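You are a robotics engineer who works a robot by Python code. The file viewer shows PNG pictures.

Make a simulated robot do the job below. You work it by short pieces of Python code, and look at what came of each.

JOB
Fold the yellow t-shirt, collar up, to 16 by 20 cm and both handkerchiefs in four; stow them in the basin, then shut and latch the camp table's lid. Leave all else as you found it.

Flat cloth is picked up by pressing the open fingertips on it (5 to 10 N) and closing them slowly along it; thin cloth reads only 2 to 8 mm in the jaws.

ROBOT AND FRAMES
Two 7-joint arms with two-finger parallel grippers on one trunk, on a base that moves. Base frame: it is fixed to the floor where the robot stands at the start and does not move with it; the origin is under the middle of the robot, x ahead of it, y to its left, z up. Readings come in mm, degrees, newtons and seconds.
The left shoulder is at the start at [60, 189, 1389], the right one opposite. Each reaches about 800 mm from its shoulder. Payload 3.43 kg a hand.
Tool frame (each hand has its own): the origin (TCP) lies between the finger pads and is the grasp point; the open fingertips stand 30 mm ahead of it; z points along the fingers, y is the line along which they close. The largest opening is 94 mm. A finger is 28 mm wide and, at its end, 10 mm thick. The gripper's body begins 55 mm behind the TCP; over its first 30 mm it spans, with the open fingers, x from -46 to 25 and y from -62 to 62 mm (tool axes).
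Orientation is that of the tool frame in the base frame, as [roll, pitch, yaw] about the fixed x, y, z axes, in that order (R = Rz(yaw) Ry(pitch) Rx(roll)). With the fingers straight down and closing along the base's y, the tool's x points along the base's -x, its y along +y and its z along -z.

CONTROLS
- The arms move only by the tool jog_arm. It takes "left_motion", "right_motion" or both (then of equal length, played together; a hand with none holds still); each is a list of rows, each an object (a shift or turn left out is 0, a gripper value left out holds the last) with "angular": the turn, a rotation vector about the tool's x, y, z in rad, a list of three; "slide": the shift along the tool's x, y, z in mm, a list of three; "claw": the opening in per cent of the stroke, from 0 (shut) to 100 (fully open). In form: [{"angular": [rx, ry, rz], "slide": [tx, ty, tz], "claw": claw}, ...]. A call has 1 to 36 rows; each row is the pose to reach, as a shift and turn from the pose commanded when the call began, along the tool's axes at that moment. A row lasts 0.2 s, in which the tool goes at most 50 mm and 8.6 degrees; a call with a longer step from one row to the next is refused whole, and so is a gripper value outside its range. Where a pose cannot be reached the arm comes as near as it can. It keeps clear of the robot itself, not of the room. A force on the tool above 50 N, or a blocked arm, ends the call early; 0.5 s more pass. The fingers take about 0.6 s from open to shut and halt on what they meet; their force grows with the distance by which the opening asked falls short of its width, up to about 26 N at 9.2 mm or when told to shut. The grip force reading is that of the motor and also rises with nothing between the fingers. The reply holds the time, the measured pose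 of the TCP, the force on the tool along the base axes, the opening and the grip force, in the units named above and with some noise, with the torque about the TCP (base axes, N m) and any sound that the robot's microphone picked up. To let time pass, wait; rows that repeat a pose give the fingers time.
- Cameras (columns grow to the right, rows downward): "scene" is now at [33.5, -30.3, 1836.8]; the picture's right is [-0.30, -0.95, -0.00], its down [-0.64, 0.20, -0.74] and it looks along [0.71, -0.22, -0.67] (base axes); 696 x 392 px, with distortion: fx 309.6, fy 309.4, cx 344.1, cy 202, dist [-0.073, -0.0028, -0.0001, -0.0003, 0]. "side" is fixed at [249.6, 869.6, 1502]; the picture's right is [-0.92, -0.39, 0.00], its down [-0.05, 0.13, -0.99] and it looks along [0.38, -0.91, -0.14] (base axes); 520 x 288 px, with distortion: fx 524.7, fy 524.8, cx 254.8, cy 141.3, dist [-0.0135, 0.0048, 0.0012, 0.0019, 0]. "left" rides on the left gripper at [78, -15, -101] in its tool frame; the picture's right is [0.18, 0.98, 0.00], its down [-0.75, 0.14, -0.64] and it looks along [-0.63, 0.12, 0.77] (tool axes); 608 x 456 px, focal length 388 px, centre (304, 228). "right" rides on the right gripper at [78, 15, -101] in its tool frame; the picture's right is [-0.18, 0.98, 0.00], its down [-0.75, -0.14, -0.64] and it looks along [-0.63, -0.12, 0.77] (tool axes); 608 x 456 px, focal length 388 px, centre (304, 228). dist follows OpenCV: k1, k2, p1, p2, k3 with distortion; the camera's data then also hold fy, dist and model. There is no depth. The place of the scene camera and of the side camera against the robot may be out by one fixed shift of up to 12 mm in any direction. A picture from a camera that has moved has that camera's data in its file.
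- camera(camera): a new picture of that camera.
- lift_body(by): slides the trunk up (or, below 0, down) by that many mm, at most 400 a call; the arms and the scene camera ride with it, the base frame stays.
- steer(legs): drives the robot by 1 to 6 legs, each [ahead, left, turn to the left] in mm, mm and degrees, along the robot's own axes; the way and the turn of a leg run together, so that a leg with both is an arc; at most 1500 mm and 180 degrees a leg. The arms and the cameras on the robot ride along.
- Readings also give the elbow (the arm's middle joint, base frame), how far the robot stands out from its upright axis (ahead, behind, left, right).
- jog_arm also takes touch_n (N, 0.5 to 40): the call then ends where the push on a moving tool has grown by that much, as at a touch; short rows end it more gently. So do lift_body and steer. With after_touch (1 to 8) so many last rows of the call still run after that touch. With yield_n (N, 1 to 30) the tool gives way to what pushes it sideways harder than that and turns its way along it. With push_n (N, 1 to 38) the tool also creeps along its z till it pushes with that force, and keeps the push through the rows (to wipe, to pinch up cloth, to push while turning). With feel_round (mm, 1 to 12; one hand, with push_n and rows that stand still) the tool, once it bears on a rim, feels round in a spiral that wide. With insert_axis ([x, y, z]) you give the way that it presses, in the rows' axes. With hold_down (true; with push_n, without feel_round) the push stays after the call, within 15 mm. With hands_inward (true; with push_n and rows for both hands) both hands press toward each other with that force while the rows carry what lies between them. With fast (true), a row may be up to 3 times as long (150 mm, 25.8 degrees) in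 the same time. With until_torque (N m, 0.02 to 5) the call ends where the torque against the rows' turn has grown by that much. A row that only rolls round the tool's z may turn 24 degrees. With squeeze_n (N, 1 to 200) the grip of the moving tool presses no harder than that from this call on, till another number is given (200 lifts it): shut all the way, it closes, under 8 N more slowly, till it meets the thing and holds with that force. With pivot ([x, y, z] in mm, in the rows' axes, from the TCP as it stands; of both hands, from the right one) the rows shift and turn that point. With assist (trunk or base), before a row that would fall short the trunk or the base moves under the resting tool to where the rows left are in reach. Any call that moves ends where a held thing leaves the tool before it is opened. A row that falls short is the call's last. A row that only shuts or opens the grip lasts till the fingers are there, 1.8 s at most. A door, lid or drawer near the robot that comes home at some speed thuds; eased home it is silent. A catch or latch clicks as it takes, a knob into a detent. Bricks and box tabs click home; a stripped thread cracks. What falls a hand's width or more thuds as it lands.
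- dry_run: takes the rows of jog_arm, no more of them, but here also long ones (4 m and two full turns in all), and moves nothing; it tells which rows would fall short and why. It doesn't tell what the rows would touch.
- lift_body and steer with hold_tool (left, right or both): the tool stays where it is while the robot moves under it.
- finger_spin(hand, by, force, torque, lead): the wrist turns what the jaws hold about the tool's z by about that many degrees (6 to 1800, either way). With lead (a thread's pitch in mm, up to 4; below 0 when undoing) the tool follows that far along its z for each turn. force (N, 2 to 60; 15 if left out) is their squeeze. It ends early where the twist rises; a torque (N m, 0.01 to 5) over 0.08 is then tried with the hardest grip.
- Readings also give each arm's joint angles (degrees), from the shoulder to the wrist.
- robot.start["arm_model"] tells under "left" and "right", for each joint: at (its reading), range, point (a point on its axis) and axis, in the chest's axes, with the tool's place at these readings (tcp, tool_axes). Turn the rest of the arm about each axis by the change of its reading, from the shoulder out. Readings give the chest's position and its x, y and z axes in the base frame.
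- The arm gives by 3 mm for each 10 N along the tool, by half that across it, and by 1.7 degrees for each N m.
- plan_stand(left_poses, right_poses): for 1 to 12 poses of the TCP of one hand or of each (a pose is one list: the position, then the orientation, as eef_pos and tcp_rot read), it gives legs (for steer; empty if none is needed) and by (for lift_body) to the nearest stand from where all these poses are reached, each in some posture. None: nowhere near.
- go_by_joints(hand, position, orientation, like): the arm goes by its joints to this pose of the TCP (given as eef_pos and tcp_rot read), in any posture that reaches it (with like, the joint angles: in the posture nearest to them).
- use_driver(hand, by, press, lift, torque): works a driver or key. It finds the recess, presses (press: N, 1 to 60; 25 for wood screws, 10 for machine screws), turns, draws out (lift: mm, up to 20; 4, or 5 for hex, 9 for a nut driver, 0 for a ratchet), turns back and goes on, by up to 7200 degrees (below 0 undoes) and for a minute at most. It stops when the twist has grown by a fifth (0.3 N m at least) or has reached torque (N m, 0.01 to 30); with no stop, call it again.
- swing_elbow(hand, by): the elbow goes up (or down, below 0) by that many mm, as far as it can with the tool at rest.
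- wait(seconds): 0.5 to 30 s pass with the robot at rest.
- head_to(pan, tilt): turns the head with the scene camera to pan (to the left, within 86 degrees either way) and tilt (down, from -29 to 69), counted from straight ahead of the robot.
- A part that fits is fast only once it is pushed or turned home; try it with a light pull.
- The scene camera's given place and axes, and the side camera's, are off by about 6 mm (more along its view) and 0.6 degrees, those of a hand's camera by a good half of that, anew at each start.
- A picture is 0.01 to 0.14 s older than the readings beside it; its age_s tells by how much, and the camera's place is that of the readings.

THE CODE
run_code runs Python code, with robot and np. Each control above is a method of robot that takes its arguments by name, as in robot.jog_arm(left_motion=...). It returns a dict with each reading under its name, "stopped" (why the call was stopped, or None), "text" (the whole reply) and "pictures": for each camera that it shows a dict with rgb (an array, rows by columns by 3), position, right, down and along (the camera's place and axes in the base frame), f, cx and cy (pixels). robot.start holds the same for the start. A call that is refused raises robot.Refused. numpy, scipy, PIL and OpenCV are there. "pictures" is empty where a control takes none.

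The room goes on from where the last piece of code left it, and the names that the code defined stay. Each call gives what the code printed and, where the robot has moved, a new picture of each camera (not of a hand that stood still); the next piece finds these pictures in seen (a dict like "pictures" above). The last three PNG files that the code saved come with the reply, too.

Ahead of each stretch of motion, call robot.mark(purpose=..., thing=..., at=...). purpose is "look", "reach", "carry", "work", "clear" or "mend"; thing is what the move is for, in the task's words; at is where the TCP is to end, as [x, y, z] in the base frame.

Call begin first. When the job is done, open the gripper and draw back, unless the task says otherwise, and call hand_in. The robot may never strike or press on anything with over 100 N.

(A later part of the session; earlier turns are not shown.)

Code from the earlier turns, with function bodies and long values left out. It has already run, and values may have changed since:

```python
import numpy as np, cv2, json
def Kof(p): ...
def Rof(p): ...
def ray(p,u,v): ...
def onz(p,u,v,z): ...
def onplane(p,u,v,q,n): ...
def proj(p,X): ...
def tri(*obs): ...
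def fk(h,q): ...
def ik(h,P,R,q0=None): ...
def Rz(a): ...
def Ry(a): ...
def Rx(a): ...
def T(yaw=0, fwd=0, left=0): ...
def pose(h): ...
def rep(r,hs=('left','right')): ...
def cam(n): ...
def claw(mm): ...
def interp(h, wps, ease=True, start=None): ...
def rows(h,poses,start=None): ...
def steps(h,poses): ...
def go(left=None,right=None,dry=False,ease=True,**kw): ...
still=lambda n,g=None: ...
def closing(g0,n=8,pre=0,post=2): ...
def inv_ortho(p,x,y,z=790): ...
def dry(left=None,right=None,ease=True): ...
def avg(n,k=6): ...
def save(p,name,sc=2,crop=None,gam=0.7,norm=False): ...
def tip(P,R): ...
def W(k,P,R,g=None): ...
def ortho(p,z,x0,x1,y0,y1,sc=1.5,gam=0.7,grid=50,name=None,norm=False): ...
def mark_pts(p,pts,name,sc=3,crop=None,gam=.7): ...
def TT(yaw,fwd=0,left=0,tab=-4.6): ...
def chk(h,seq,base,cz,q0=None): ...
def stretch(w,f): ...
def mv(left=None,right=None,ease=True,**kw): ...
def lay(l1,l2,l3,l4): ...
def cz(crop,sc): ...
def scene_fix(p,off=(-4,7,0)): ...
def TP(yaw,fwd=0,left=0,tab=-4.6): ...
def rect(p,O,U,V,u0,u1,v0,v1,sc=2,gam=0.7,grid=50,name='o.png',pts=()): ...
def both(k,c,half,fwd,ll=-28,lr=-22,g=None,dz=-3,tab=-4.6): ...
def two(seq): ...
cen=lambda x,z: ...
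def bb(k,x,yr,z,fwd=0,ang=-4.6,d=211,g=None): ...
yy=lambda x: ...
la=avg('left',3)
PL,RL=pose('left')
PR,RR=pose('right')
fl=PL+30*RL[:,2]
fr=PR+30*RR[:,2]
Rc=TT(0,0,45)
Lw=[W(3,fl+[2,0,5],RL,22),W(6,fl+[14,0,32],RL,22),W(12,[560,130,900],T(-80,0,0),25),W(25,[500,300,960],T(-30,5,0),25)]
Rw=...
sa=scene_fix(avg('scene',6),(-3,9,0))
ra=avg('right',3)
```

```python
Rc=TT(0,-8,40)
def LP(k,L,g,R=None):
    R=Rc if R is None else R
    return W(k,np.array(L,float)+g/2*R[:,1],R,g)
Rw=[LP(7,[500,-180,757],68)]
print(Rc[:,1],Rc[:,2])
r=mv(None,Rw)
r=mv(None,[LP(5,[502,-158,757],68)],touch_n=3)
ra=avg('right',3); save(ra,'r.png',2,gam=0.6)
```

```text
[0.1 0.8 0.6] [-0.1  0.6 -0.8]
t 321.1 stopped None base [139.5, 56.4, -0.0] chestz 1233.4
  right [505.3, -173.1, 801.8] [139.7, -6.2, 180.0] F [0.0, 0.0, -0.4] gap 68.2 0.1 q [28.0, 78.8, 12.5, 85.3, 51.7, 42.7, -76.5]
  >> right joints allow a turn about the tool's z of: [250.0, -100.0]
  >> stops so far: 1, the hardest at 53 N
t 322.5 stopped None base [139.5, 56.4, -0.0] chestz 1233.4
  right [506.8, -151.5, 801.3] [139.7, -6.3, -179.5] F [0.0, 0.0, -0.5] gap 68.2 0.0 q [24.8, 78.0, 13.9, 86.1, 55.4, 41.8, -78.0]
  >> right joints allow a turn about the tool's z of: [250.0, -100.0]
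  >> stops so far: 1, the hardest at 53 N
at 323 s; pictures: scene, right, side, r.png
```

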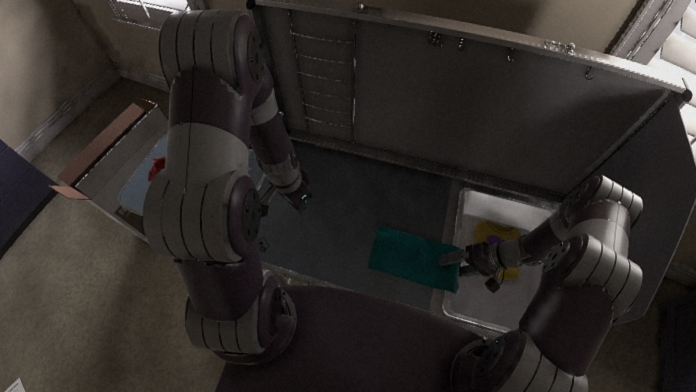

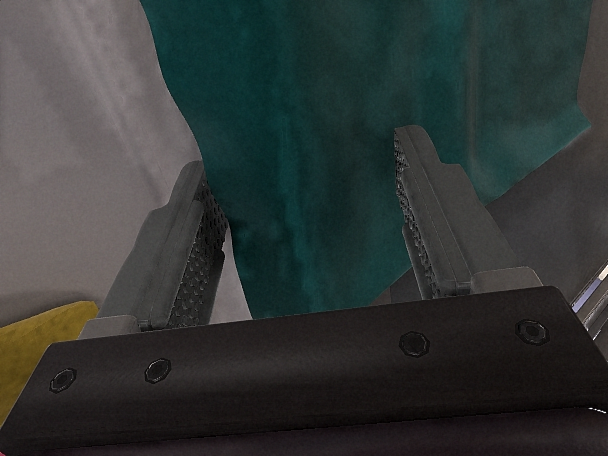

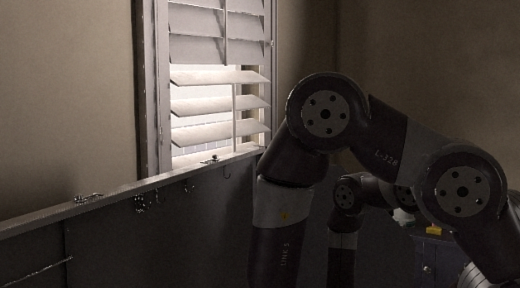

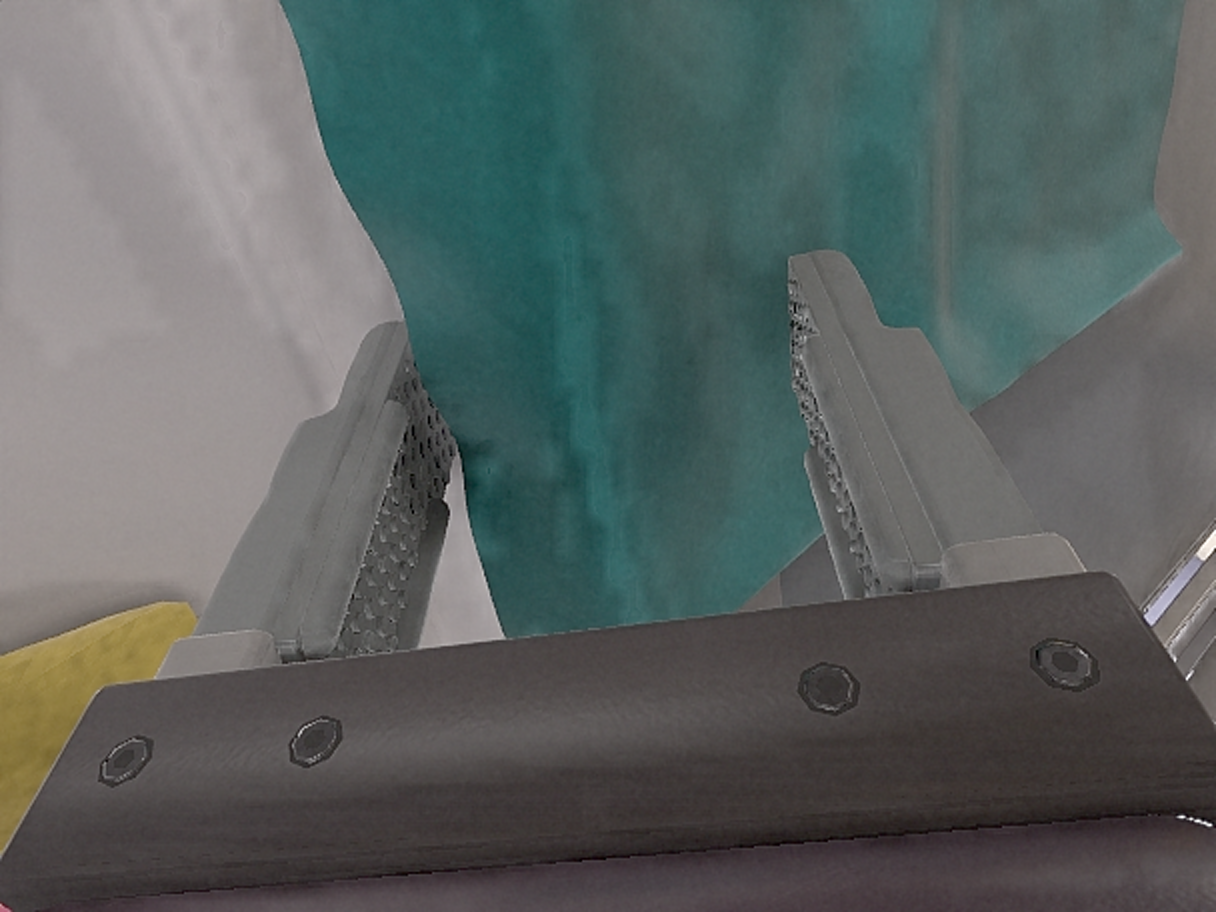

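```python
r=mv(None,[LP(4,[502,-160,746],82),LP(6,[502,-156.5,746],82)],touch_n=3)
ra2=avg('right',3); save(ra2,'r.png',2,gam=0.6)
```

```text
t 324.0 stopped None base [139.5, 56.4, -0.0] chestz 1233.4
  right [507.4, -145.3, 795.5] [140.1, -6.0, -179.1] F [0.0, -1.8, -0.2] gap 81.8 0.4 q [23.5, 78.6, 14.4, 85.5, 56.9, 41.1, -78.8]
  >> right joints allow a turn about the tool's z of: [250.0, -100.0]
  >> stops so far: 1, the hardest at 53 N
at 324 s; pictures: scene, right, side, r.png
```

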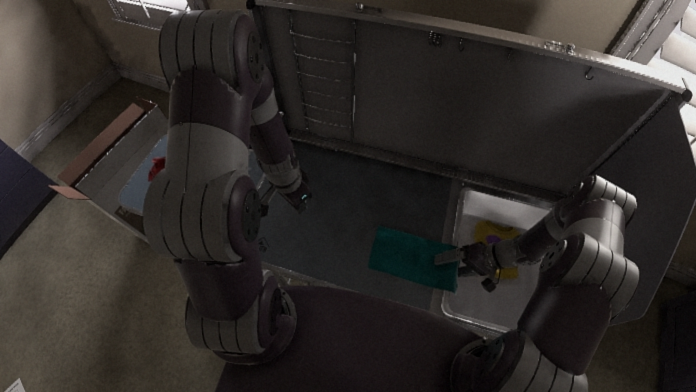

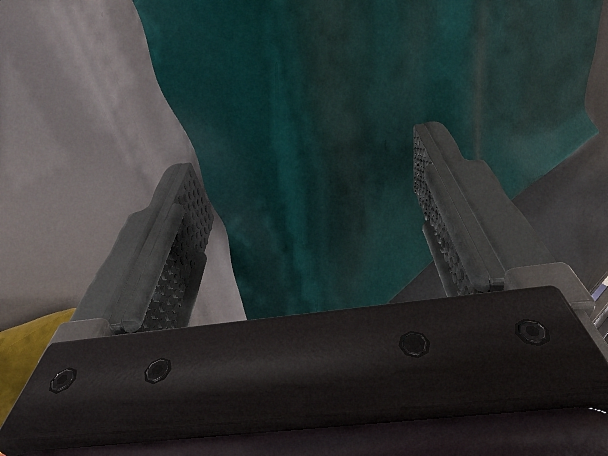

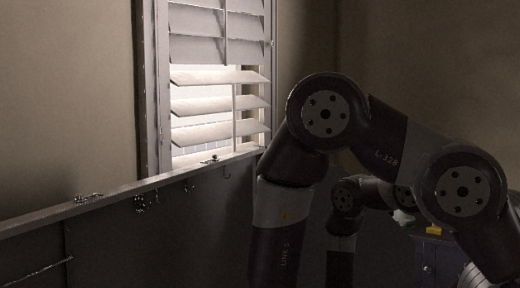

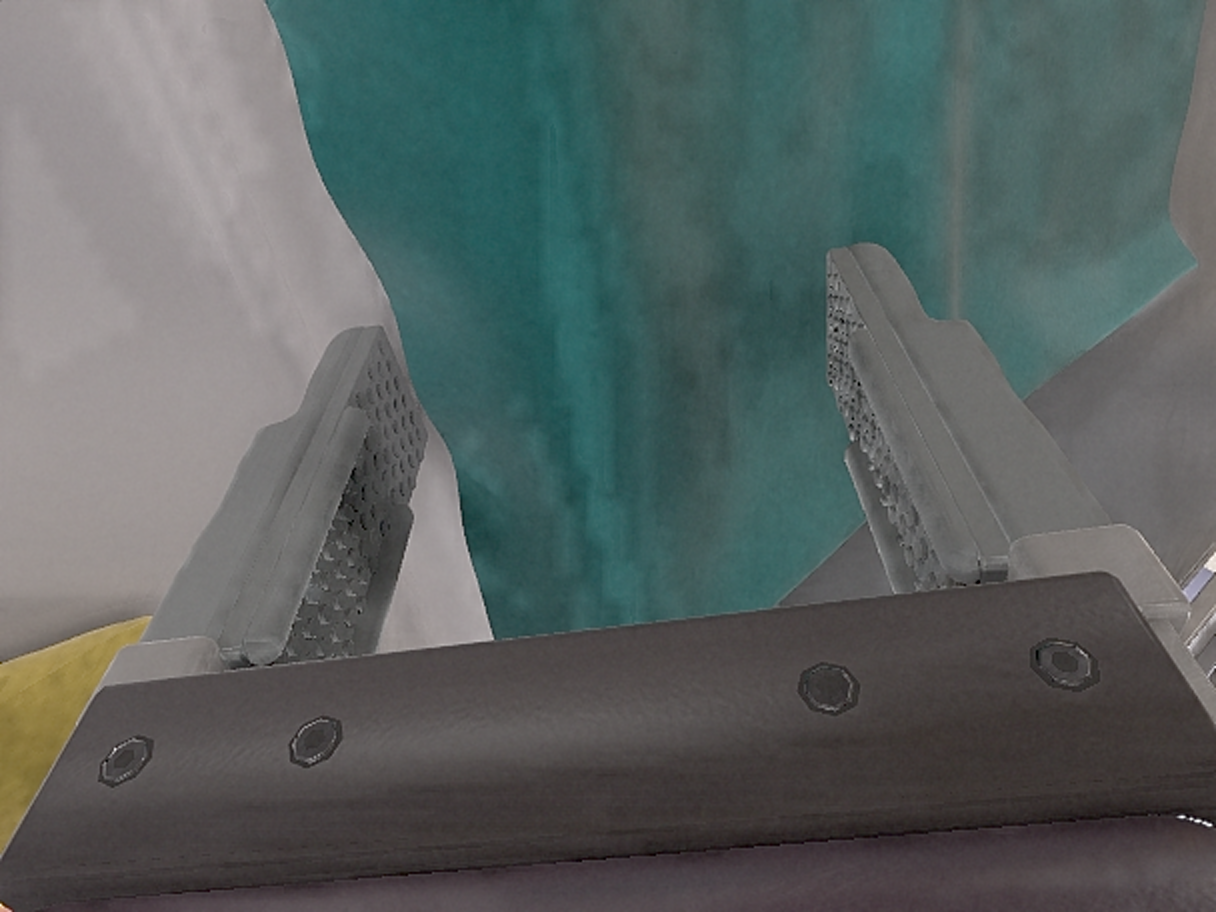

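```python
for p,uvs in((ra,[(180,110),(202,155),(215,195),(232,240)]),(ra2,[(175,120),(195,150),(203,180),(215,207),(230,250)])):
    print(np.round(p['position']))
    for uv in uvs: print(uv,[np.round(onz(p,*uv,z)).tolist() for z in (775,765,755,745)])
PR,RR=pose('right'); L=PR+30*RR[:,2]-41*RR[:,1]; print(L,proj(ra2,[L+14*RR[:,0],L,L-14*RR[:,0]]))
save(ra2,'r.png',6,crop=(130,100,290,280),gam=0.5)
```

```text
[ 439. -207.  896.]
(180, 110) [[466.0, -168.0, 775.0], [469.0, -164.0, 765.0], [471.0, -161.0, 755.0], [473.0, -158.0, 745.0]]
(202, 155) [[482.0, -167.0, 775.0], [486.0, -164.0, 765.0], [489.0, -160.0, 755.0], [493.0, -157.0, 745.0]]
(215, 195) [[497.0, -168.0, 775.0], [502.0, -165.0, 765.0], [506.0, -162.0, 755.0], [511.0, -159.0, 745.0]]
(232, 240) [[516.0, -169.0, 775.0], [523.0, -166.0, 765.0], [529.0, -163.0, 755.0], [535.0, -160.0, 745.0]]
[ 440. -200.  890.]
(175, 120) [[468.0, -166.0, 775.0], [470.0, -163.0, 765.0], [473.0, -160.0, 755.0], [475.0, -157.0, 745.0]]
(195, 150) [[478.0, -164.0, 775.0], [482.0, -161.0, 765.0], [485.0, -158.0, 755.0], [489.0, -155.0, 745.0]]
(203, 180) [[488.0, -165.0, 775.0], [492.0, -162.0, 765.0], [497.0, -159.0, 755.0], [501.0, -156.0, 745.0]]
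(215, 207) [[499.0, -165.0, 775.0], [504.0, -162.0, 765.0], [509.0, -159.0, 755.0], [514.0, -156.0, 745.0]]
(230, 250) [[517.0, -167.0, 775.0], [523.0, -164.0, 765.0], [530.0, -161.0, 755.0], [537.0, -158.0, 745.0]]
[ 502.4 -157.6  746.5] [[190.7 154.9]
 [203.5 185.3]
 [215.  212.3]]
at 324 s; pictures: r.png
```

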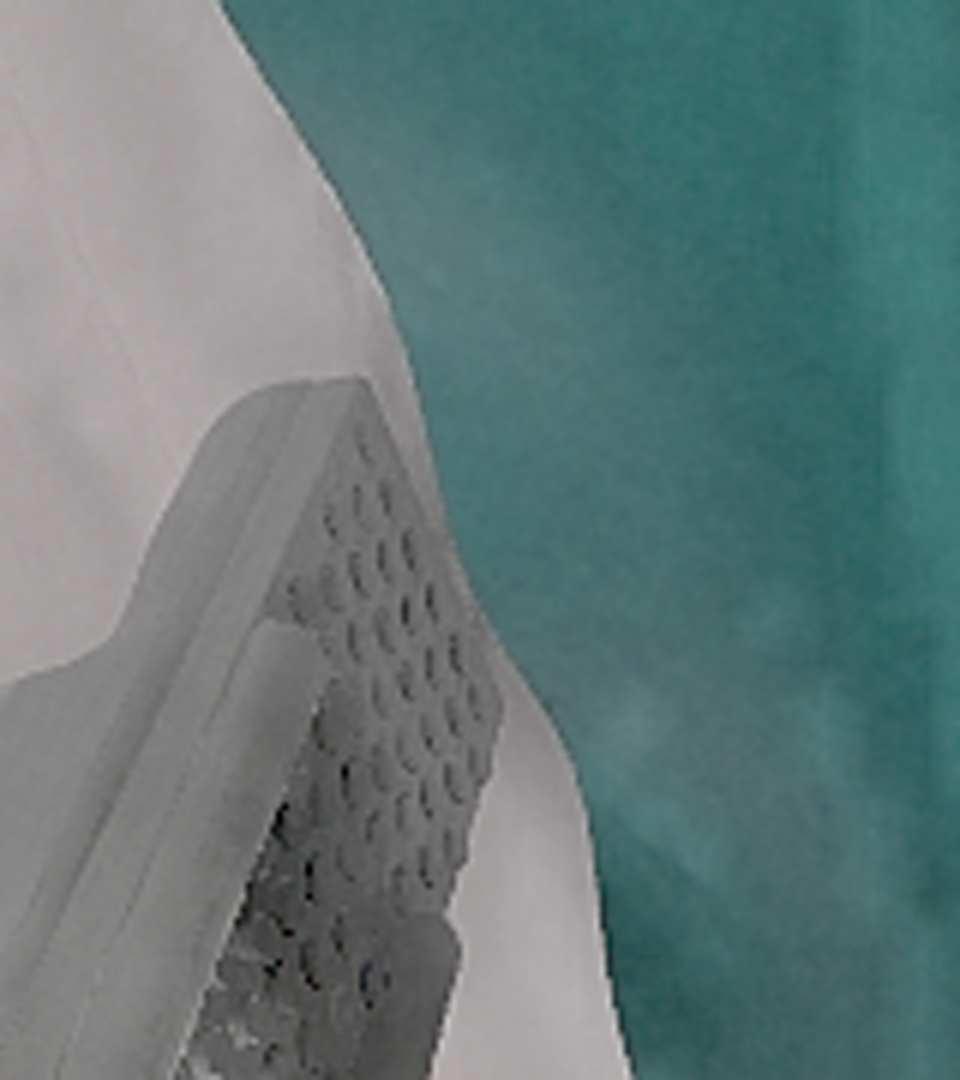

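```python
Rw=[LP(3,[502,-157.5,757],72),LP(6,[502,-155.5,771],56),LP(10,[502,-153,790],28),LP(13,[502,-152.5,801],10),LP(15,[502,-152.5,803],0),LP(18,[502,-152.5,803],0)]
r=mv(None,Rw,touch_n=5,squeeze_n=16)
ra=avg('right',3); save(ra,'r.png',2,gam=0.6)
sa=scene_fix(avg('scene',6),(-3,9,0)); ortho(sa,796,360,640,-260,130,2.6,name='o.png');
```

```text
t 327.8 stopped None base [139.5, 56.4, -0.0] chestz 1233.4
  right [504.0, -171.3, 825.3] [139.6, -6.2, -179.3] F [0.0, 0.4, 0.8] gap 3.1 15.9 q [27.8, 73.9, 13.8, 88.8, 51.2, 42.9, -76.5]
  >> right joints allow a turn about the tool's z of: [250.0, -100.0]
  >> stops so far: 1, the hardest at 53 N
at 328 s; pictures: scene, right, side, r.png, o.png
```

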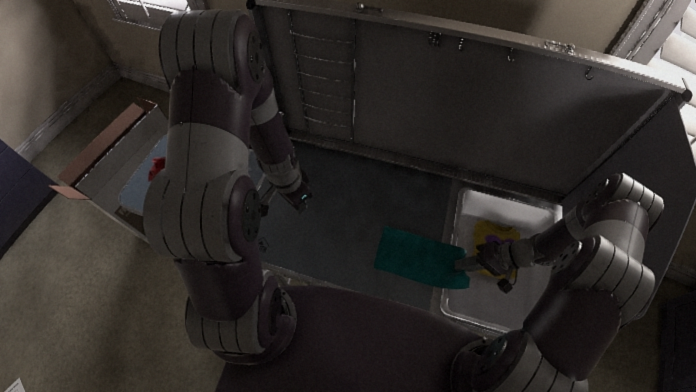

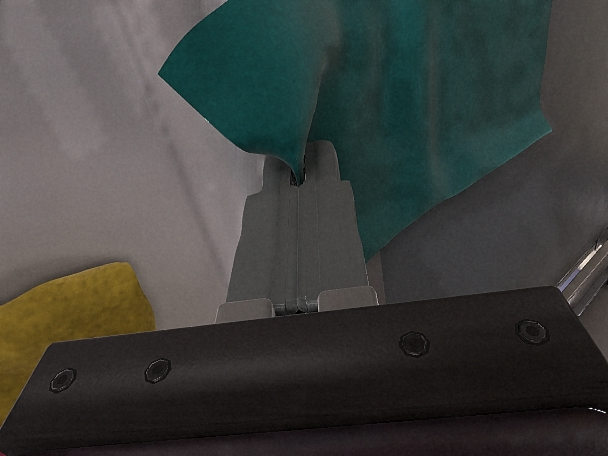

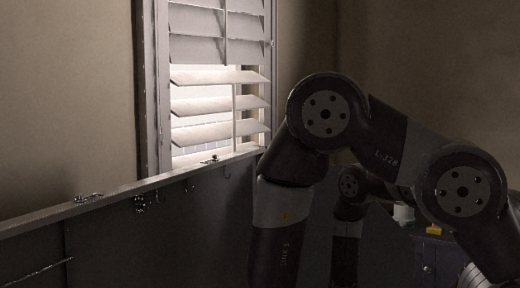

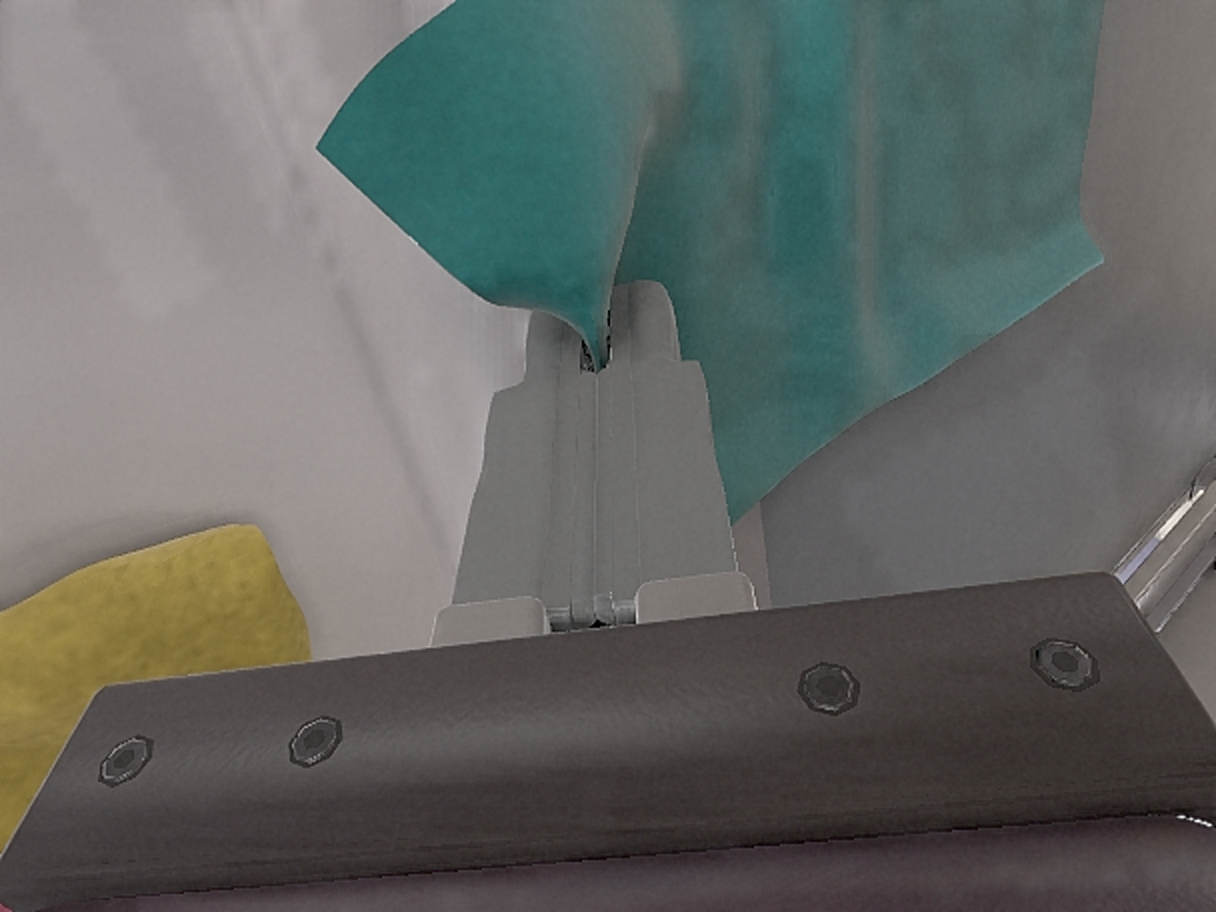

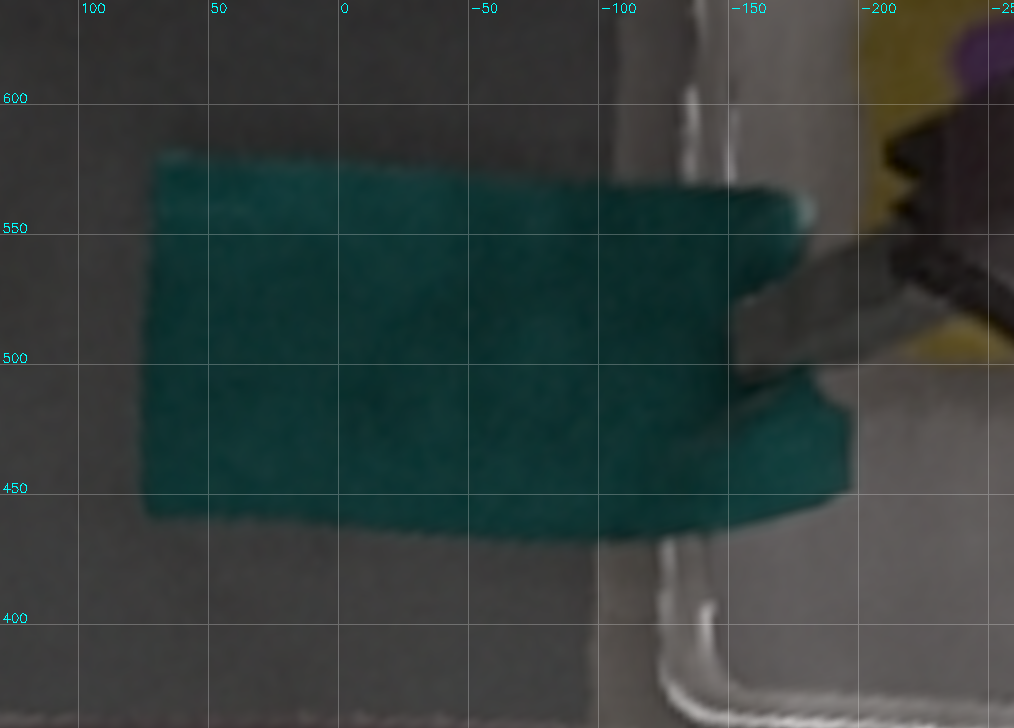

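```python
Rw=[W(5,[495,-215,792],TT(0,-8,33),0),W(10,[484,-275,765],TT(0,-8,18),0),W(14,[476,-320,757],TT(0,-8,6),0)]
robot.mark(purpose='carry',thing='teal handkerchief',at=[470,-380,802])
r=mv(None,Rw)
ra=avg('right',3); save(ra,'r.png',2,gam=0.6)
sa=scene_fix(avg('scene',6),(-3,9,0)); save(sa,'s.png',7,crop=(410,210,570,340),gam=0.55)
```

```text
t 331.0 stopped None base [139.5, 56.4, -0.0] chestz 1233.4
  right [480.1, -323.5, 785.6] [173.5, -7.8, 175.9] F [0.1, 0.2, -0.1] gap 3.1 14.0 q [35.0, 74.6, 10.5, 89.8, 6.3, 15.0, -36.8]
  >> right joints allow a turn about the tool's z of: [210.0, -130.0]
  >> stops so far: 1, the hardest at 53 N
at 331 s; pictures: scene, right, side, r.png, s.png
```

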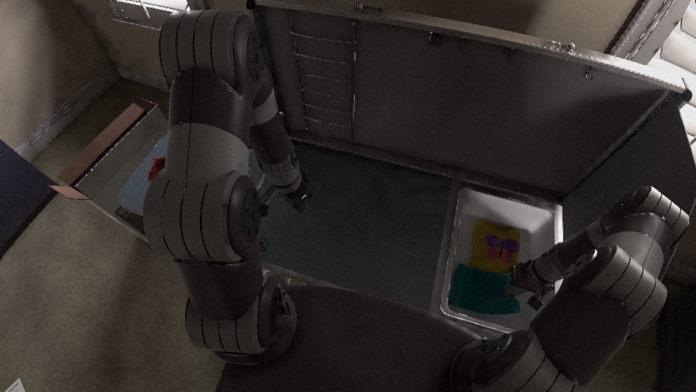

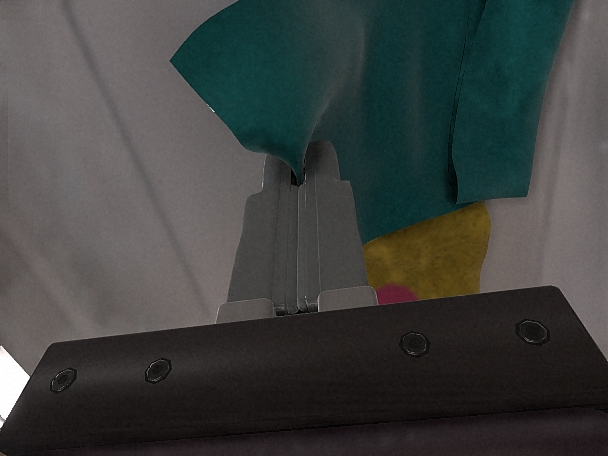

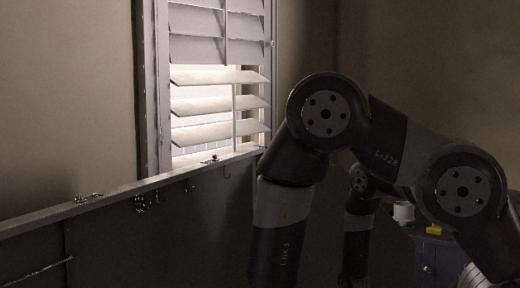

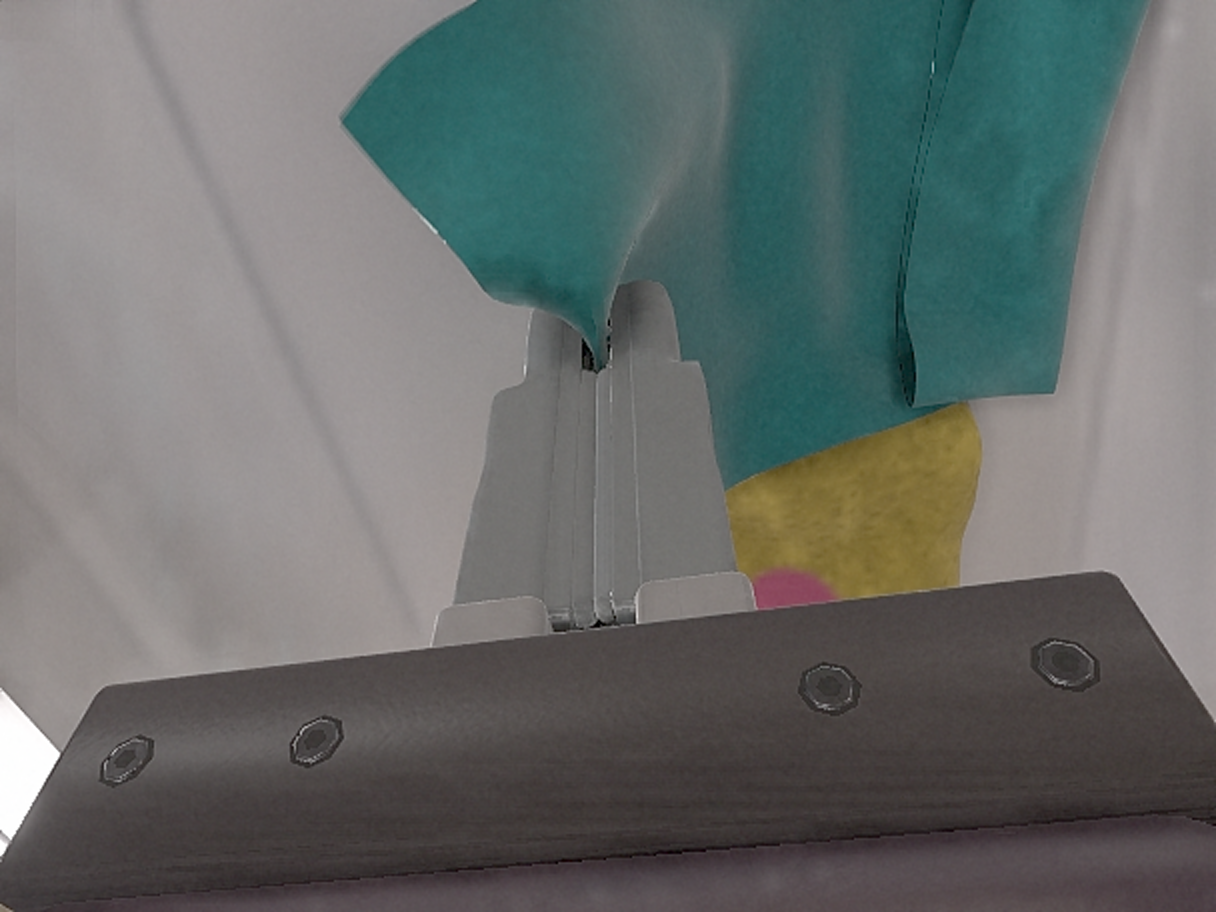

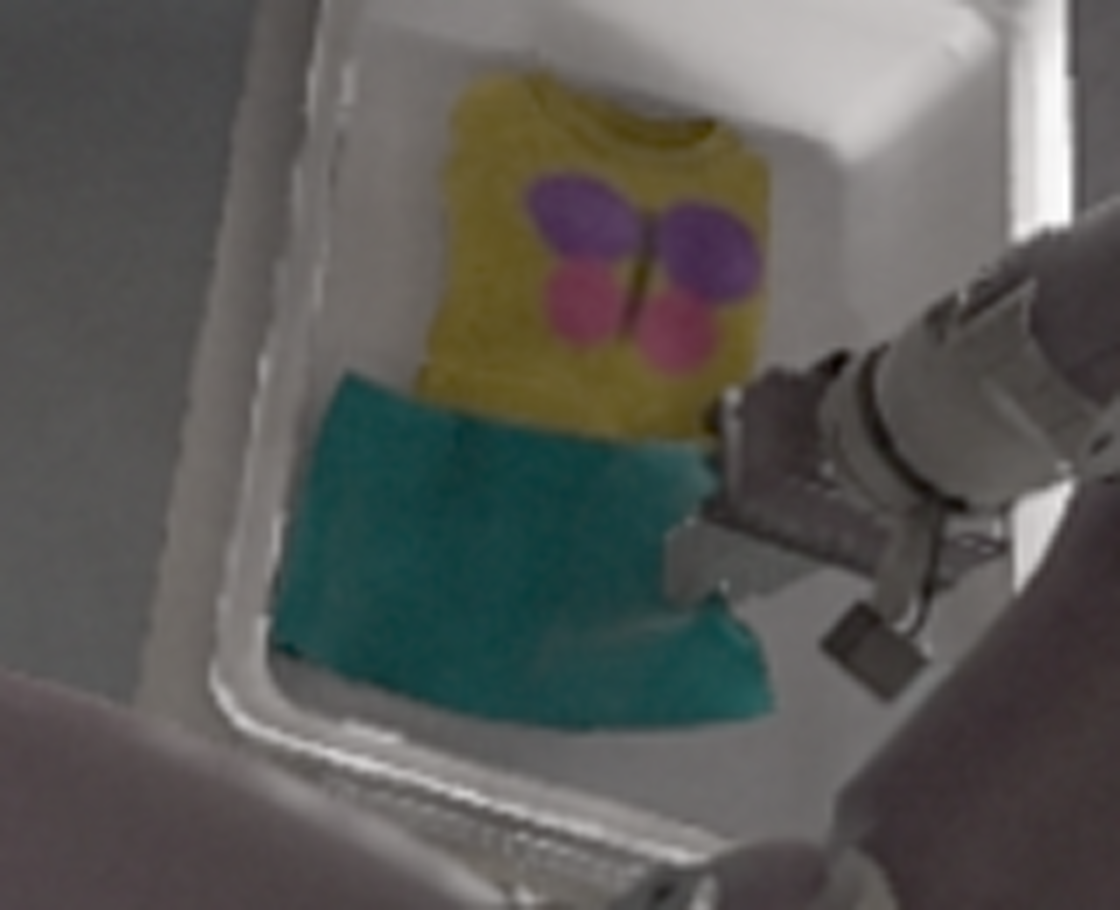

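```python
sr=scene_fix(avg('scene',8),(3,4,-5))
ortho(sr,684,340,640,-470,-110,2.6,name='o.png',gam=0.55)
c=cz((410,210),7)
print(tri((ra,171,61),(sr,*c(773,710))))
ortho(ra,684,400,640,-470,-110,2.6,name='r.png',gam=0.55);
```

```text
(array([ 421.8, -340.5,  805.6]), [2.0, 2.0])
at 331 s; pictures: o.png, r.png
```

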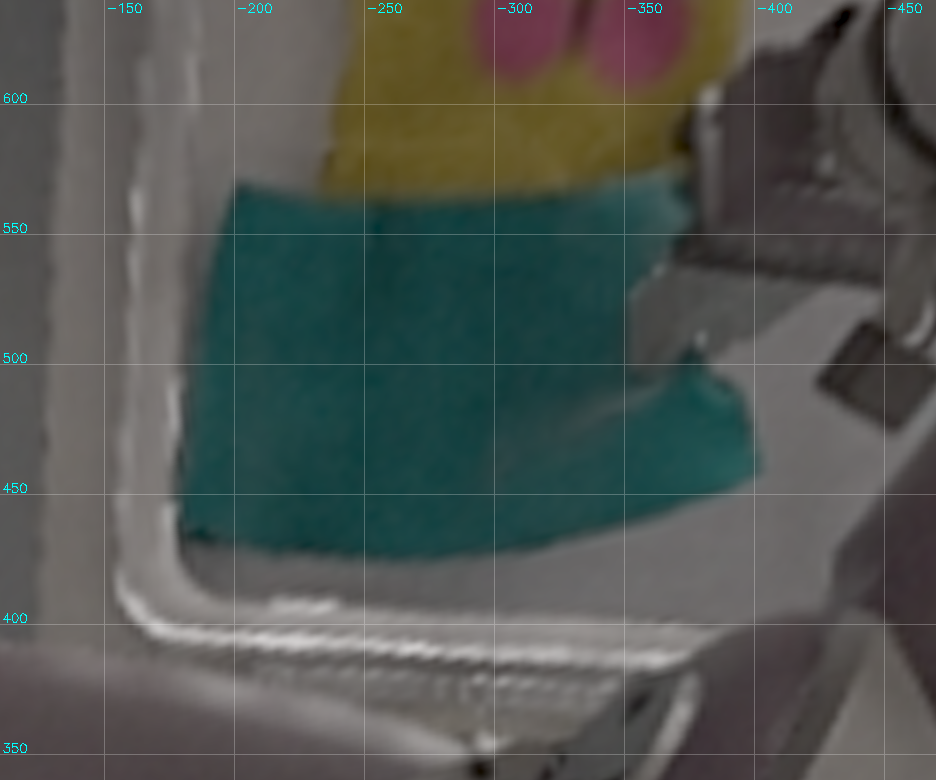

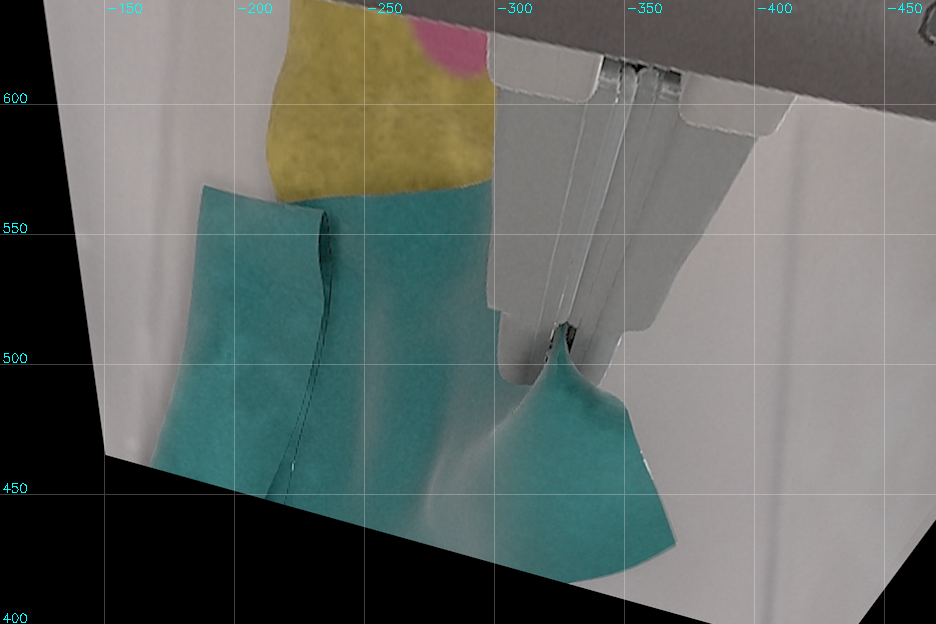

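```python
Rw=[W(5,[470,-352,820],TT(0,-8,0),0),W(11,[463,-372,922],TT(0,-8,-4),0),W(13,[463,-372,922],TT(0,-8,-4),0)]
robot.mark(purpose='mend',thing='teal handkerchief',at=[float(v) for v in Rw[-1][1]])
r=mv(None,Rw)
ra=avg('right',3); save(ra,'r.png',2,gam=0.6)
sr=scene_fix(avg('scene',6),(3,4,-5)); save(sr,'s.png',7,crop=(430,210,590,340),gam=0.55)
```

```text
t 334.1 stopped None base [139.5, 56.4, -0.0] chestz 1233.4
  right [467.6, -370.1, 951.5] [-176.1, -8.2, 175.1] F [-0.3, -0.2, -0.2] gap 3.1 14.1 q [37.0, 45.3, 10.6, 108.0, -20.8, 22.2, -12.8]
  >> right joints allow a turn about the tool's z of: [180.0, -160.0]
  >> stops so far: 1, the hardest at 53 N
at 336 s; pictures: scene, right, side, r.png, s.png
```

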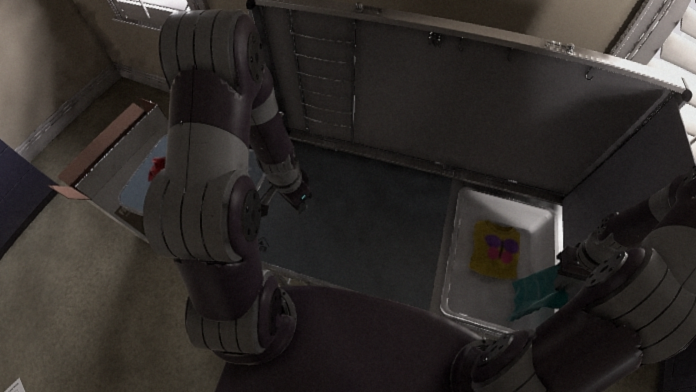

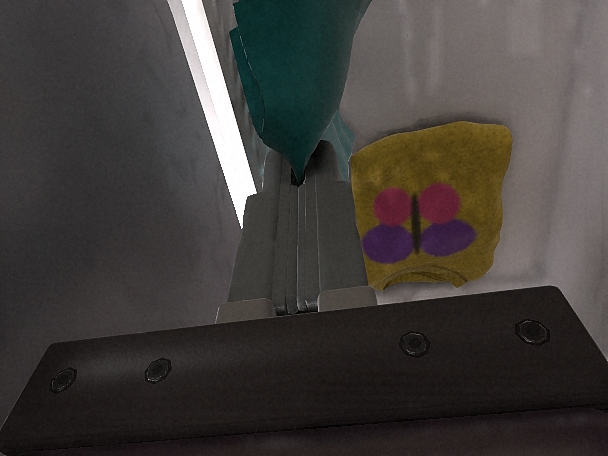

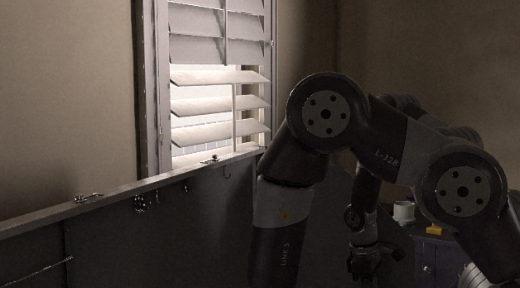

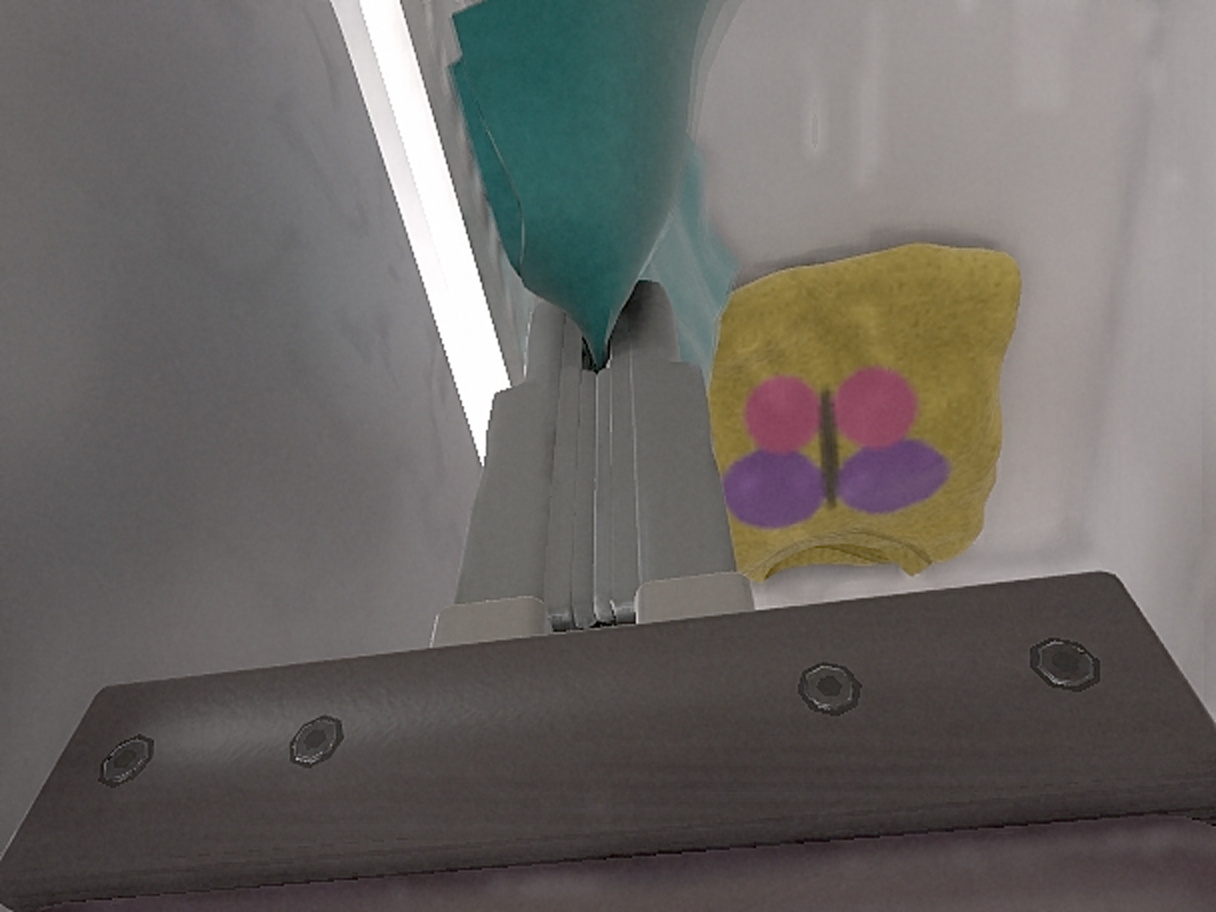

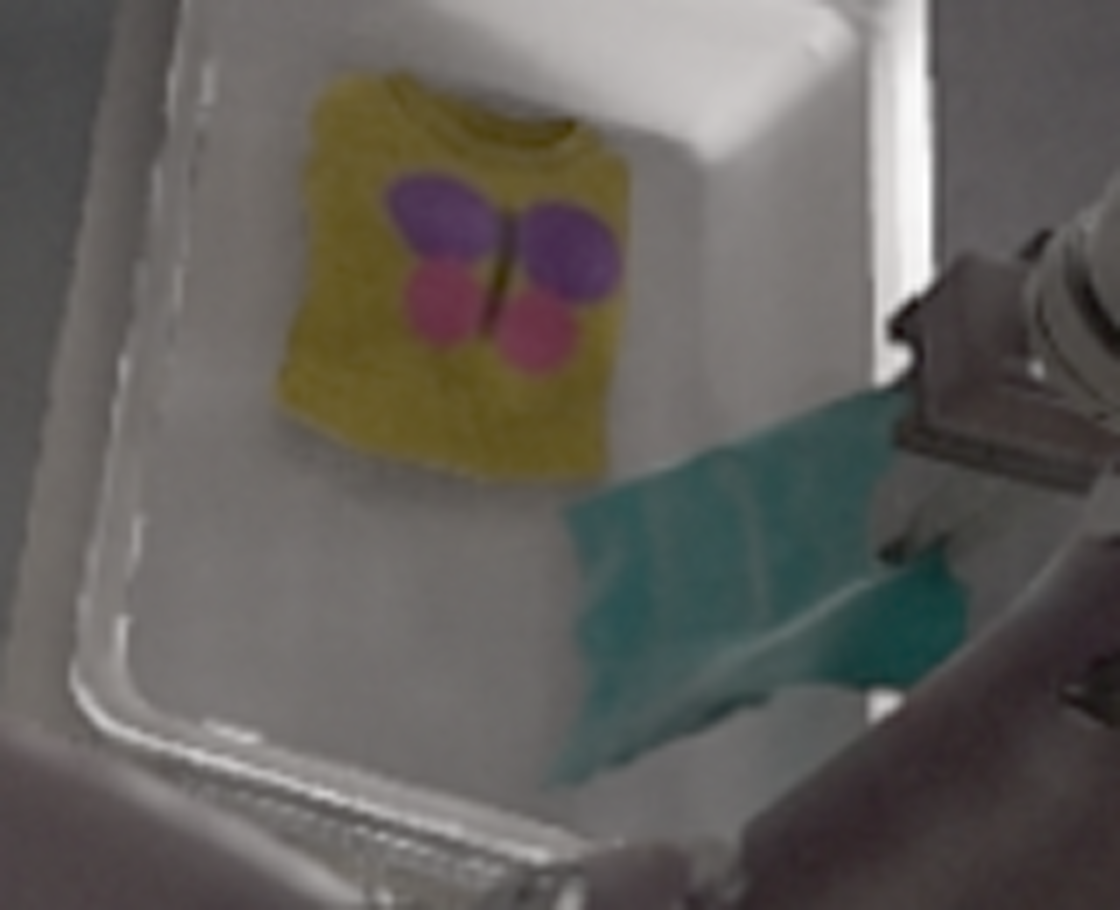

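```python
c=cz((430,210),7)
print(tri((ra,368,138),(sr,*c(562,508))))
print(tri((ra,346,68),(sr,*c(578,622))),tri((ra,350,100),(sr,*c(590,585))))
for uv in[(562,508),(588,585),(577,625),(592,670),(548,786)]: print([np.round(onz(sr,*c(*uv),z)).tolist() for z in(690,700,710)])
print('shirt edge',[np.round(onz(ra,*uv,695)).tolist() for uv in[(368,146),(400,133),(460,122),(505,126)]])
save(ra,'r.png',5,crop=(220,0,420,200),gam=0.5)
```

```text
(array([ 525.6, -348.2,  728.8]), [0.1, 0.1])
(array([ 467.9, -353. ,  738.6]), [5.5, 5.5]) (array([ 488.8, -356.3,  739.1]), [1.5, 1.5])
[[541.0, -366.0, 690.0], [537.0, -362.0, 700.0], [533.0, -357.0, 710.0]]
[[508.0, -379.0, 690.0], [504.0, -374.0, 700.0], [501.0, -369.0, 710.0]]
[[489.0, -374.0, 690.0], [485.0, -369.0, 700.0], [482.0, -364.0, 710.0]]
[[470.0, -381.0, 690.0], [467.0, -376.0, 700.0], [463.0, -371.0, 710.0]]
[[415.0, -363.0, 690.0], [412.0, -358.0, 700.0], [410.0, -353.0, 710.0]]
shirt edge [[545.0, -350.0, 695.0], [539.0, -319.0, 695.0], [541.0, -264.0, 695.0], [554.0, -225.0, 695.0]]
at 336 s; pictures: r.png
```

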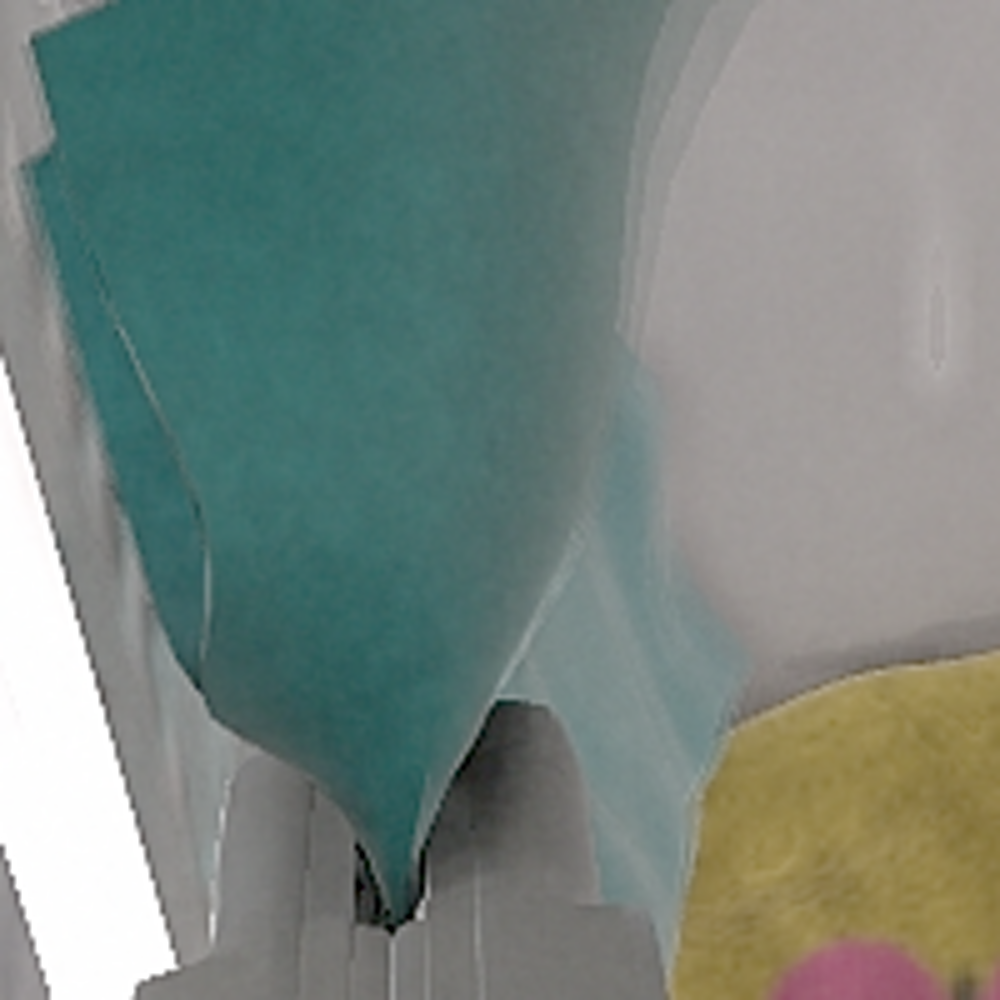

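```python
xx=lambda y:471+(y+300)*0.0805
Rw=[W(7,[xx(-225),-225,915],TT(0,-8,0),0),W(10,[xx(-205),-205,900],TT(0,-8,3),0),W(12,[xx(-212),-212,888],TT(0,-8,3),0),W(15,[xx(-255),-255,870],TT(0,-8,3),0),W(19,[xx(-320),-320,830],TT(0,-8,0),0),W(25,[xx(-385),-385,776],TT(0,-8,-6),0)]
robot.mark(purpose='work',thing='teal handkerchief',at=[float(v) for v in Rw[-1][1]])
r=mv(None,Rw)
ra=avg('right',3); ortho(ra,683,380,620,-470,-130,2.6,name='r.png',gam=0.55)
sr=scene_fix(avg('scene',6),(3,12,-5)); ortho(sr,683,380,620,-470,-130,2.6,name='o.png',gam=0.55);
```

```text
t 341.6 stopped None base [139.5, 56.4, -0.0] chestz 1237.4
  right [469.1, -382.3, 805.9] [-173.7, -7.7, 174.6] F [-0.2, -0.2, -0.2] gap 3.1 15.8 q [37.4, 68.2, 17.7, 87.3, -43.9, 13.6, 10.8]
  >> right joints allow a turn about the tool's z of: [180.0, -190.0]
  >> stops so far: 1, the hardest at 53 N
at 342 s; pictures: scene, right, side, r.png, o.png
```

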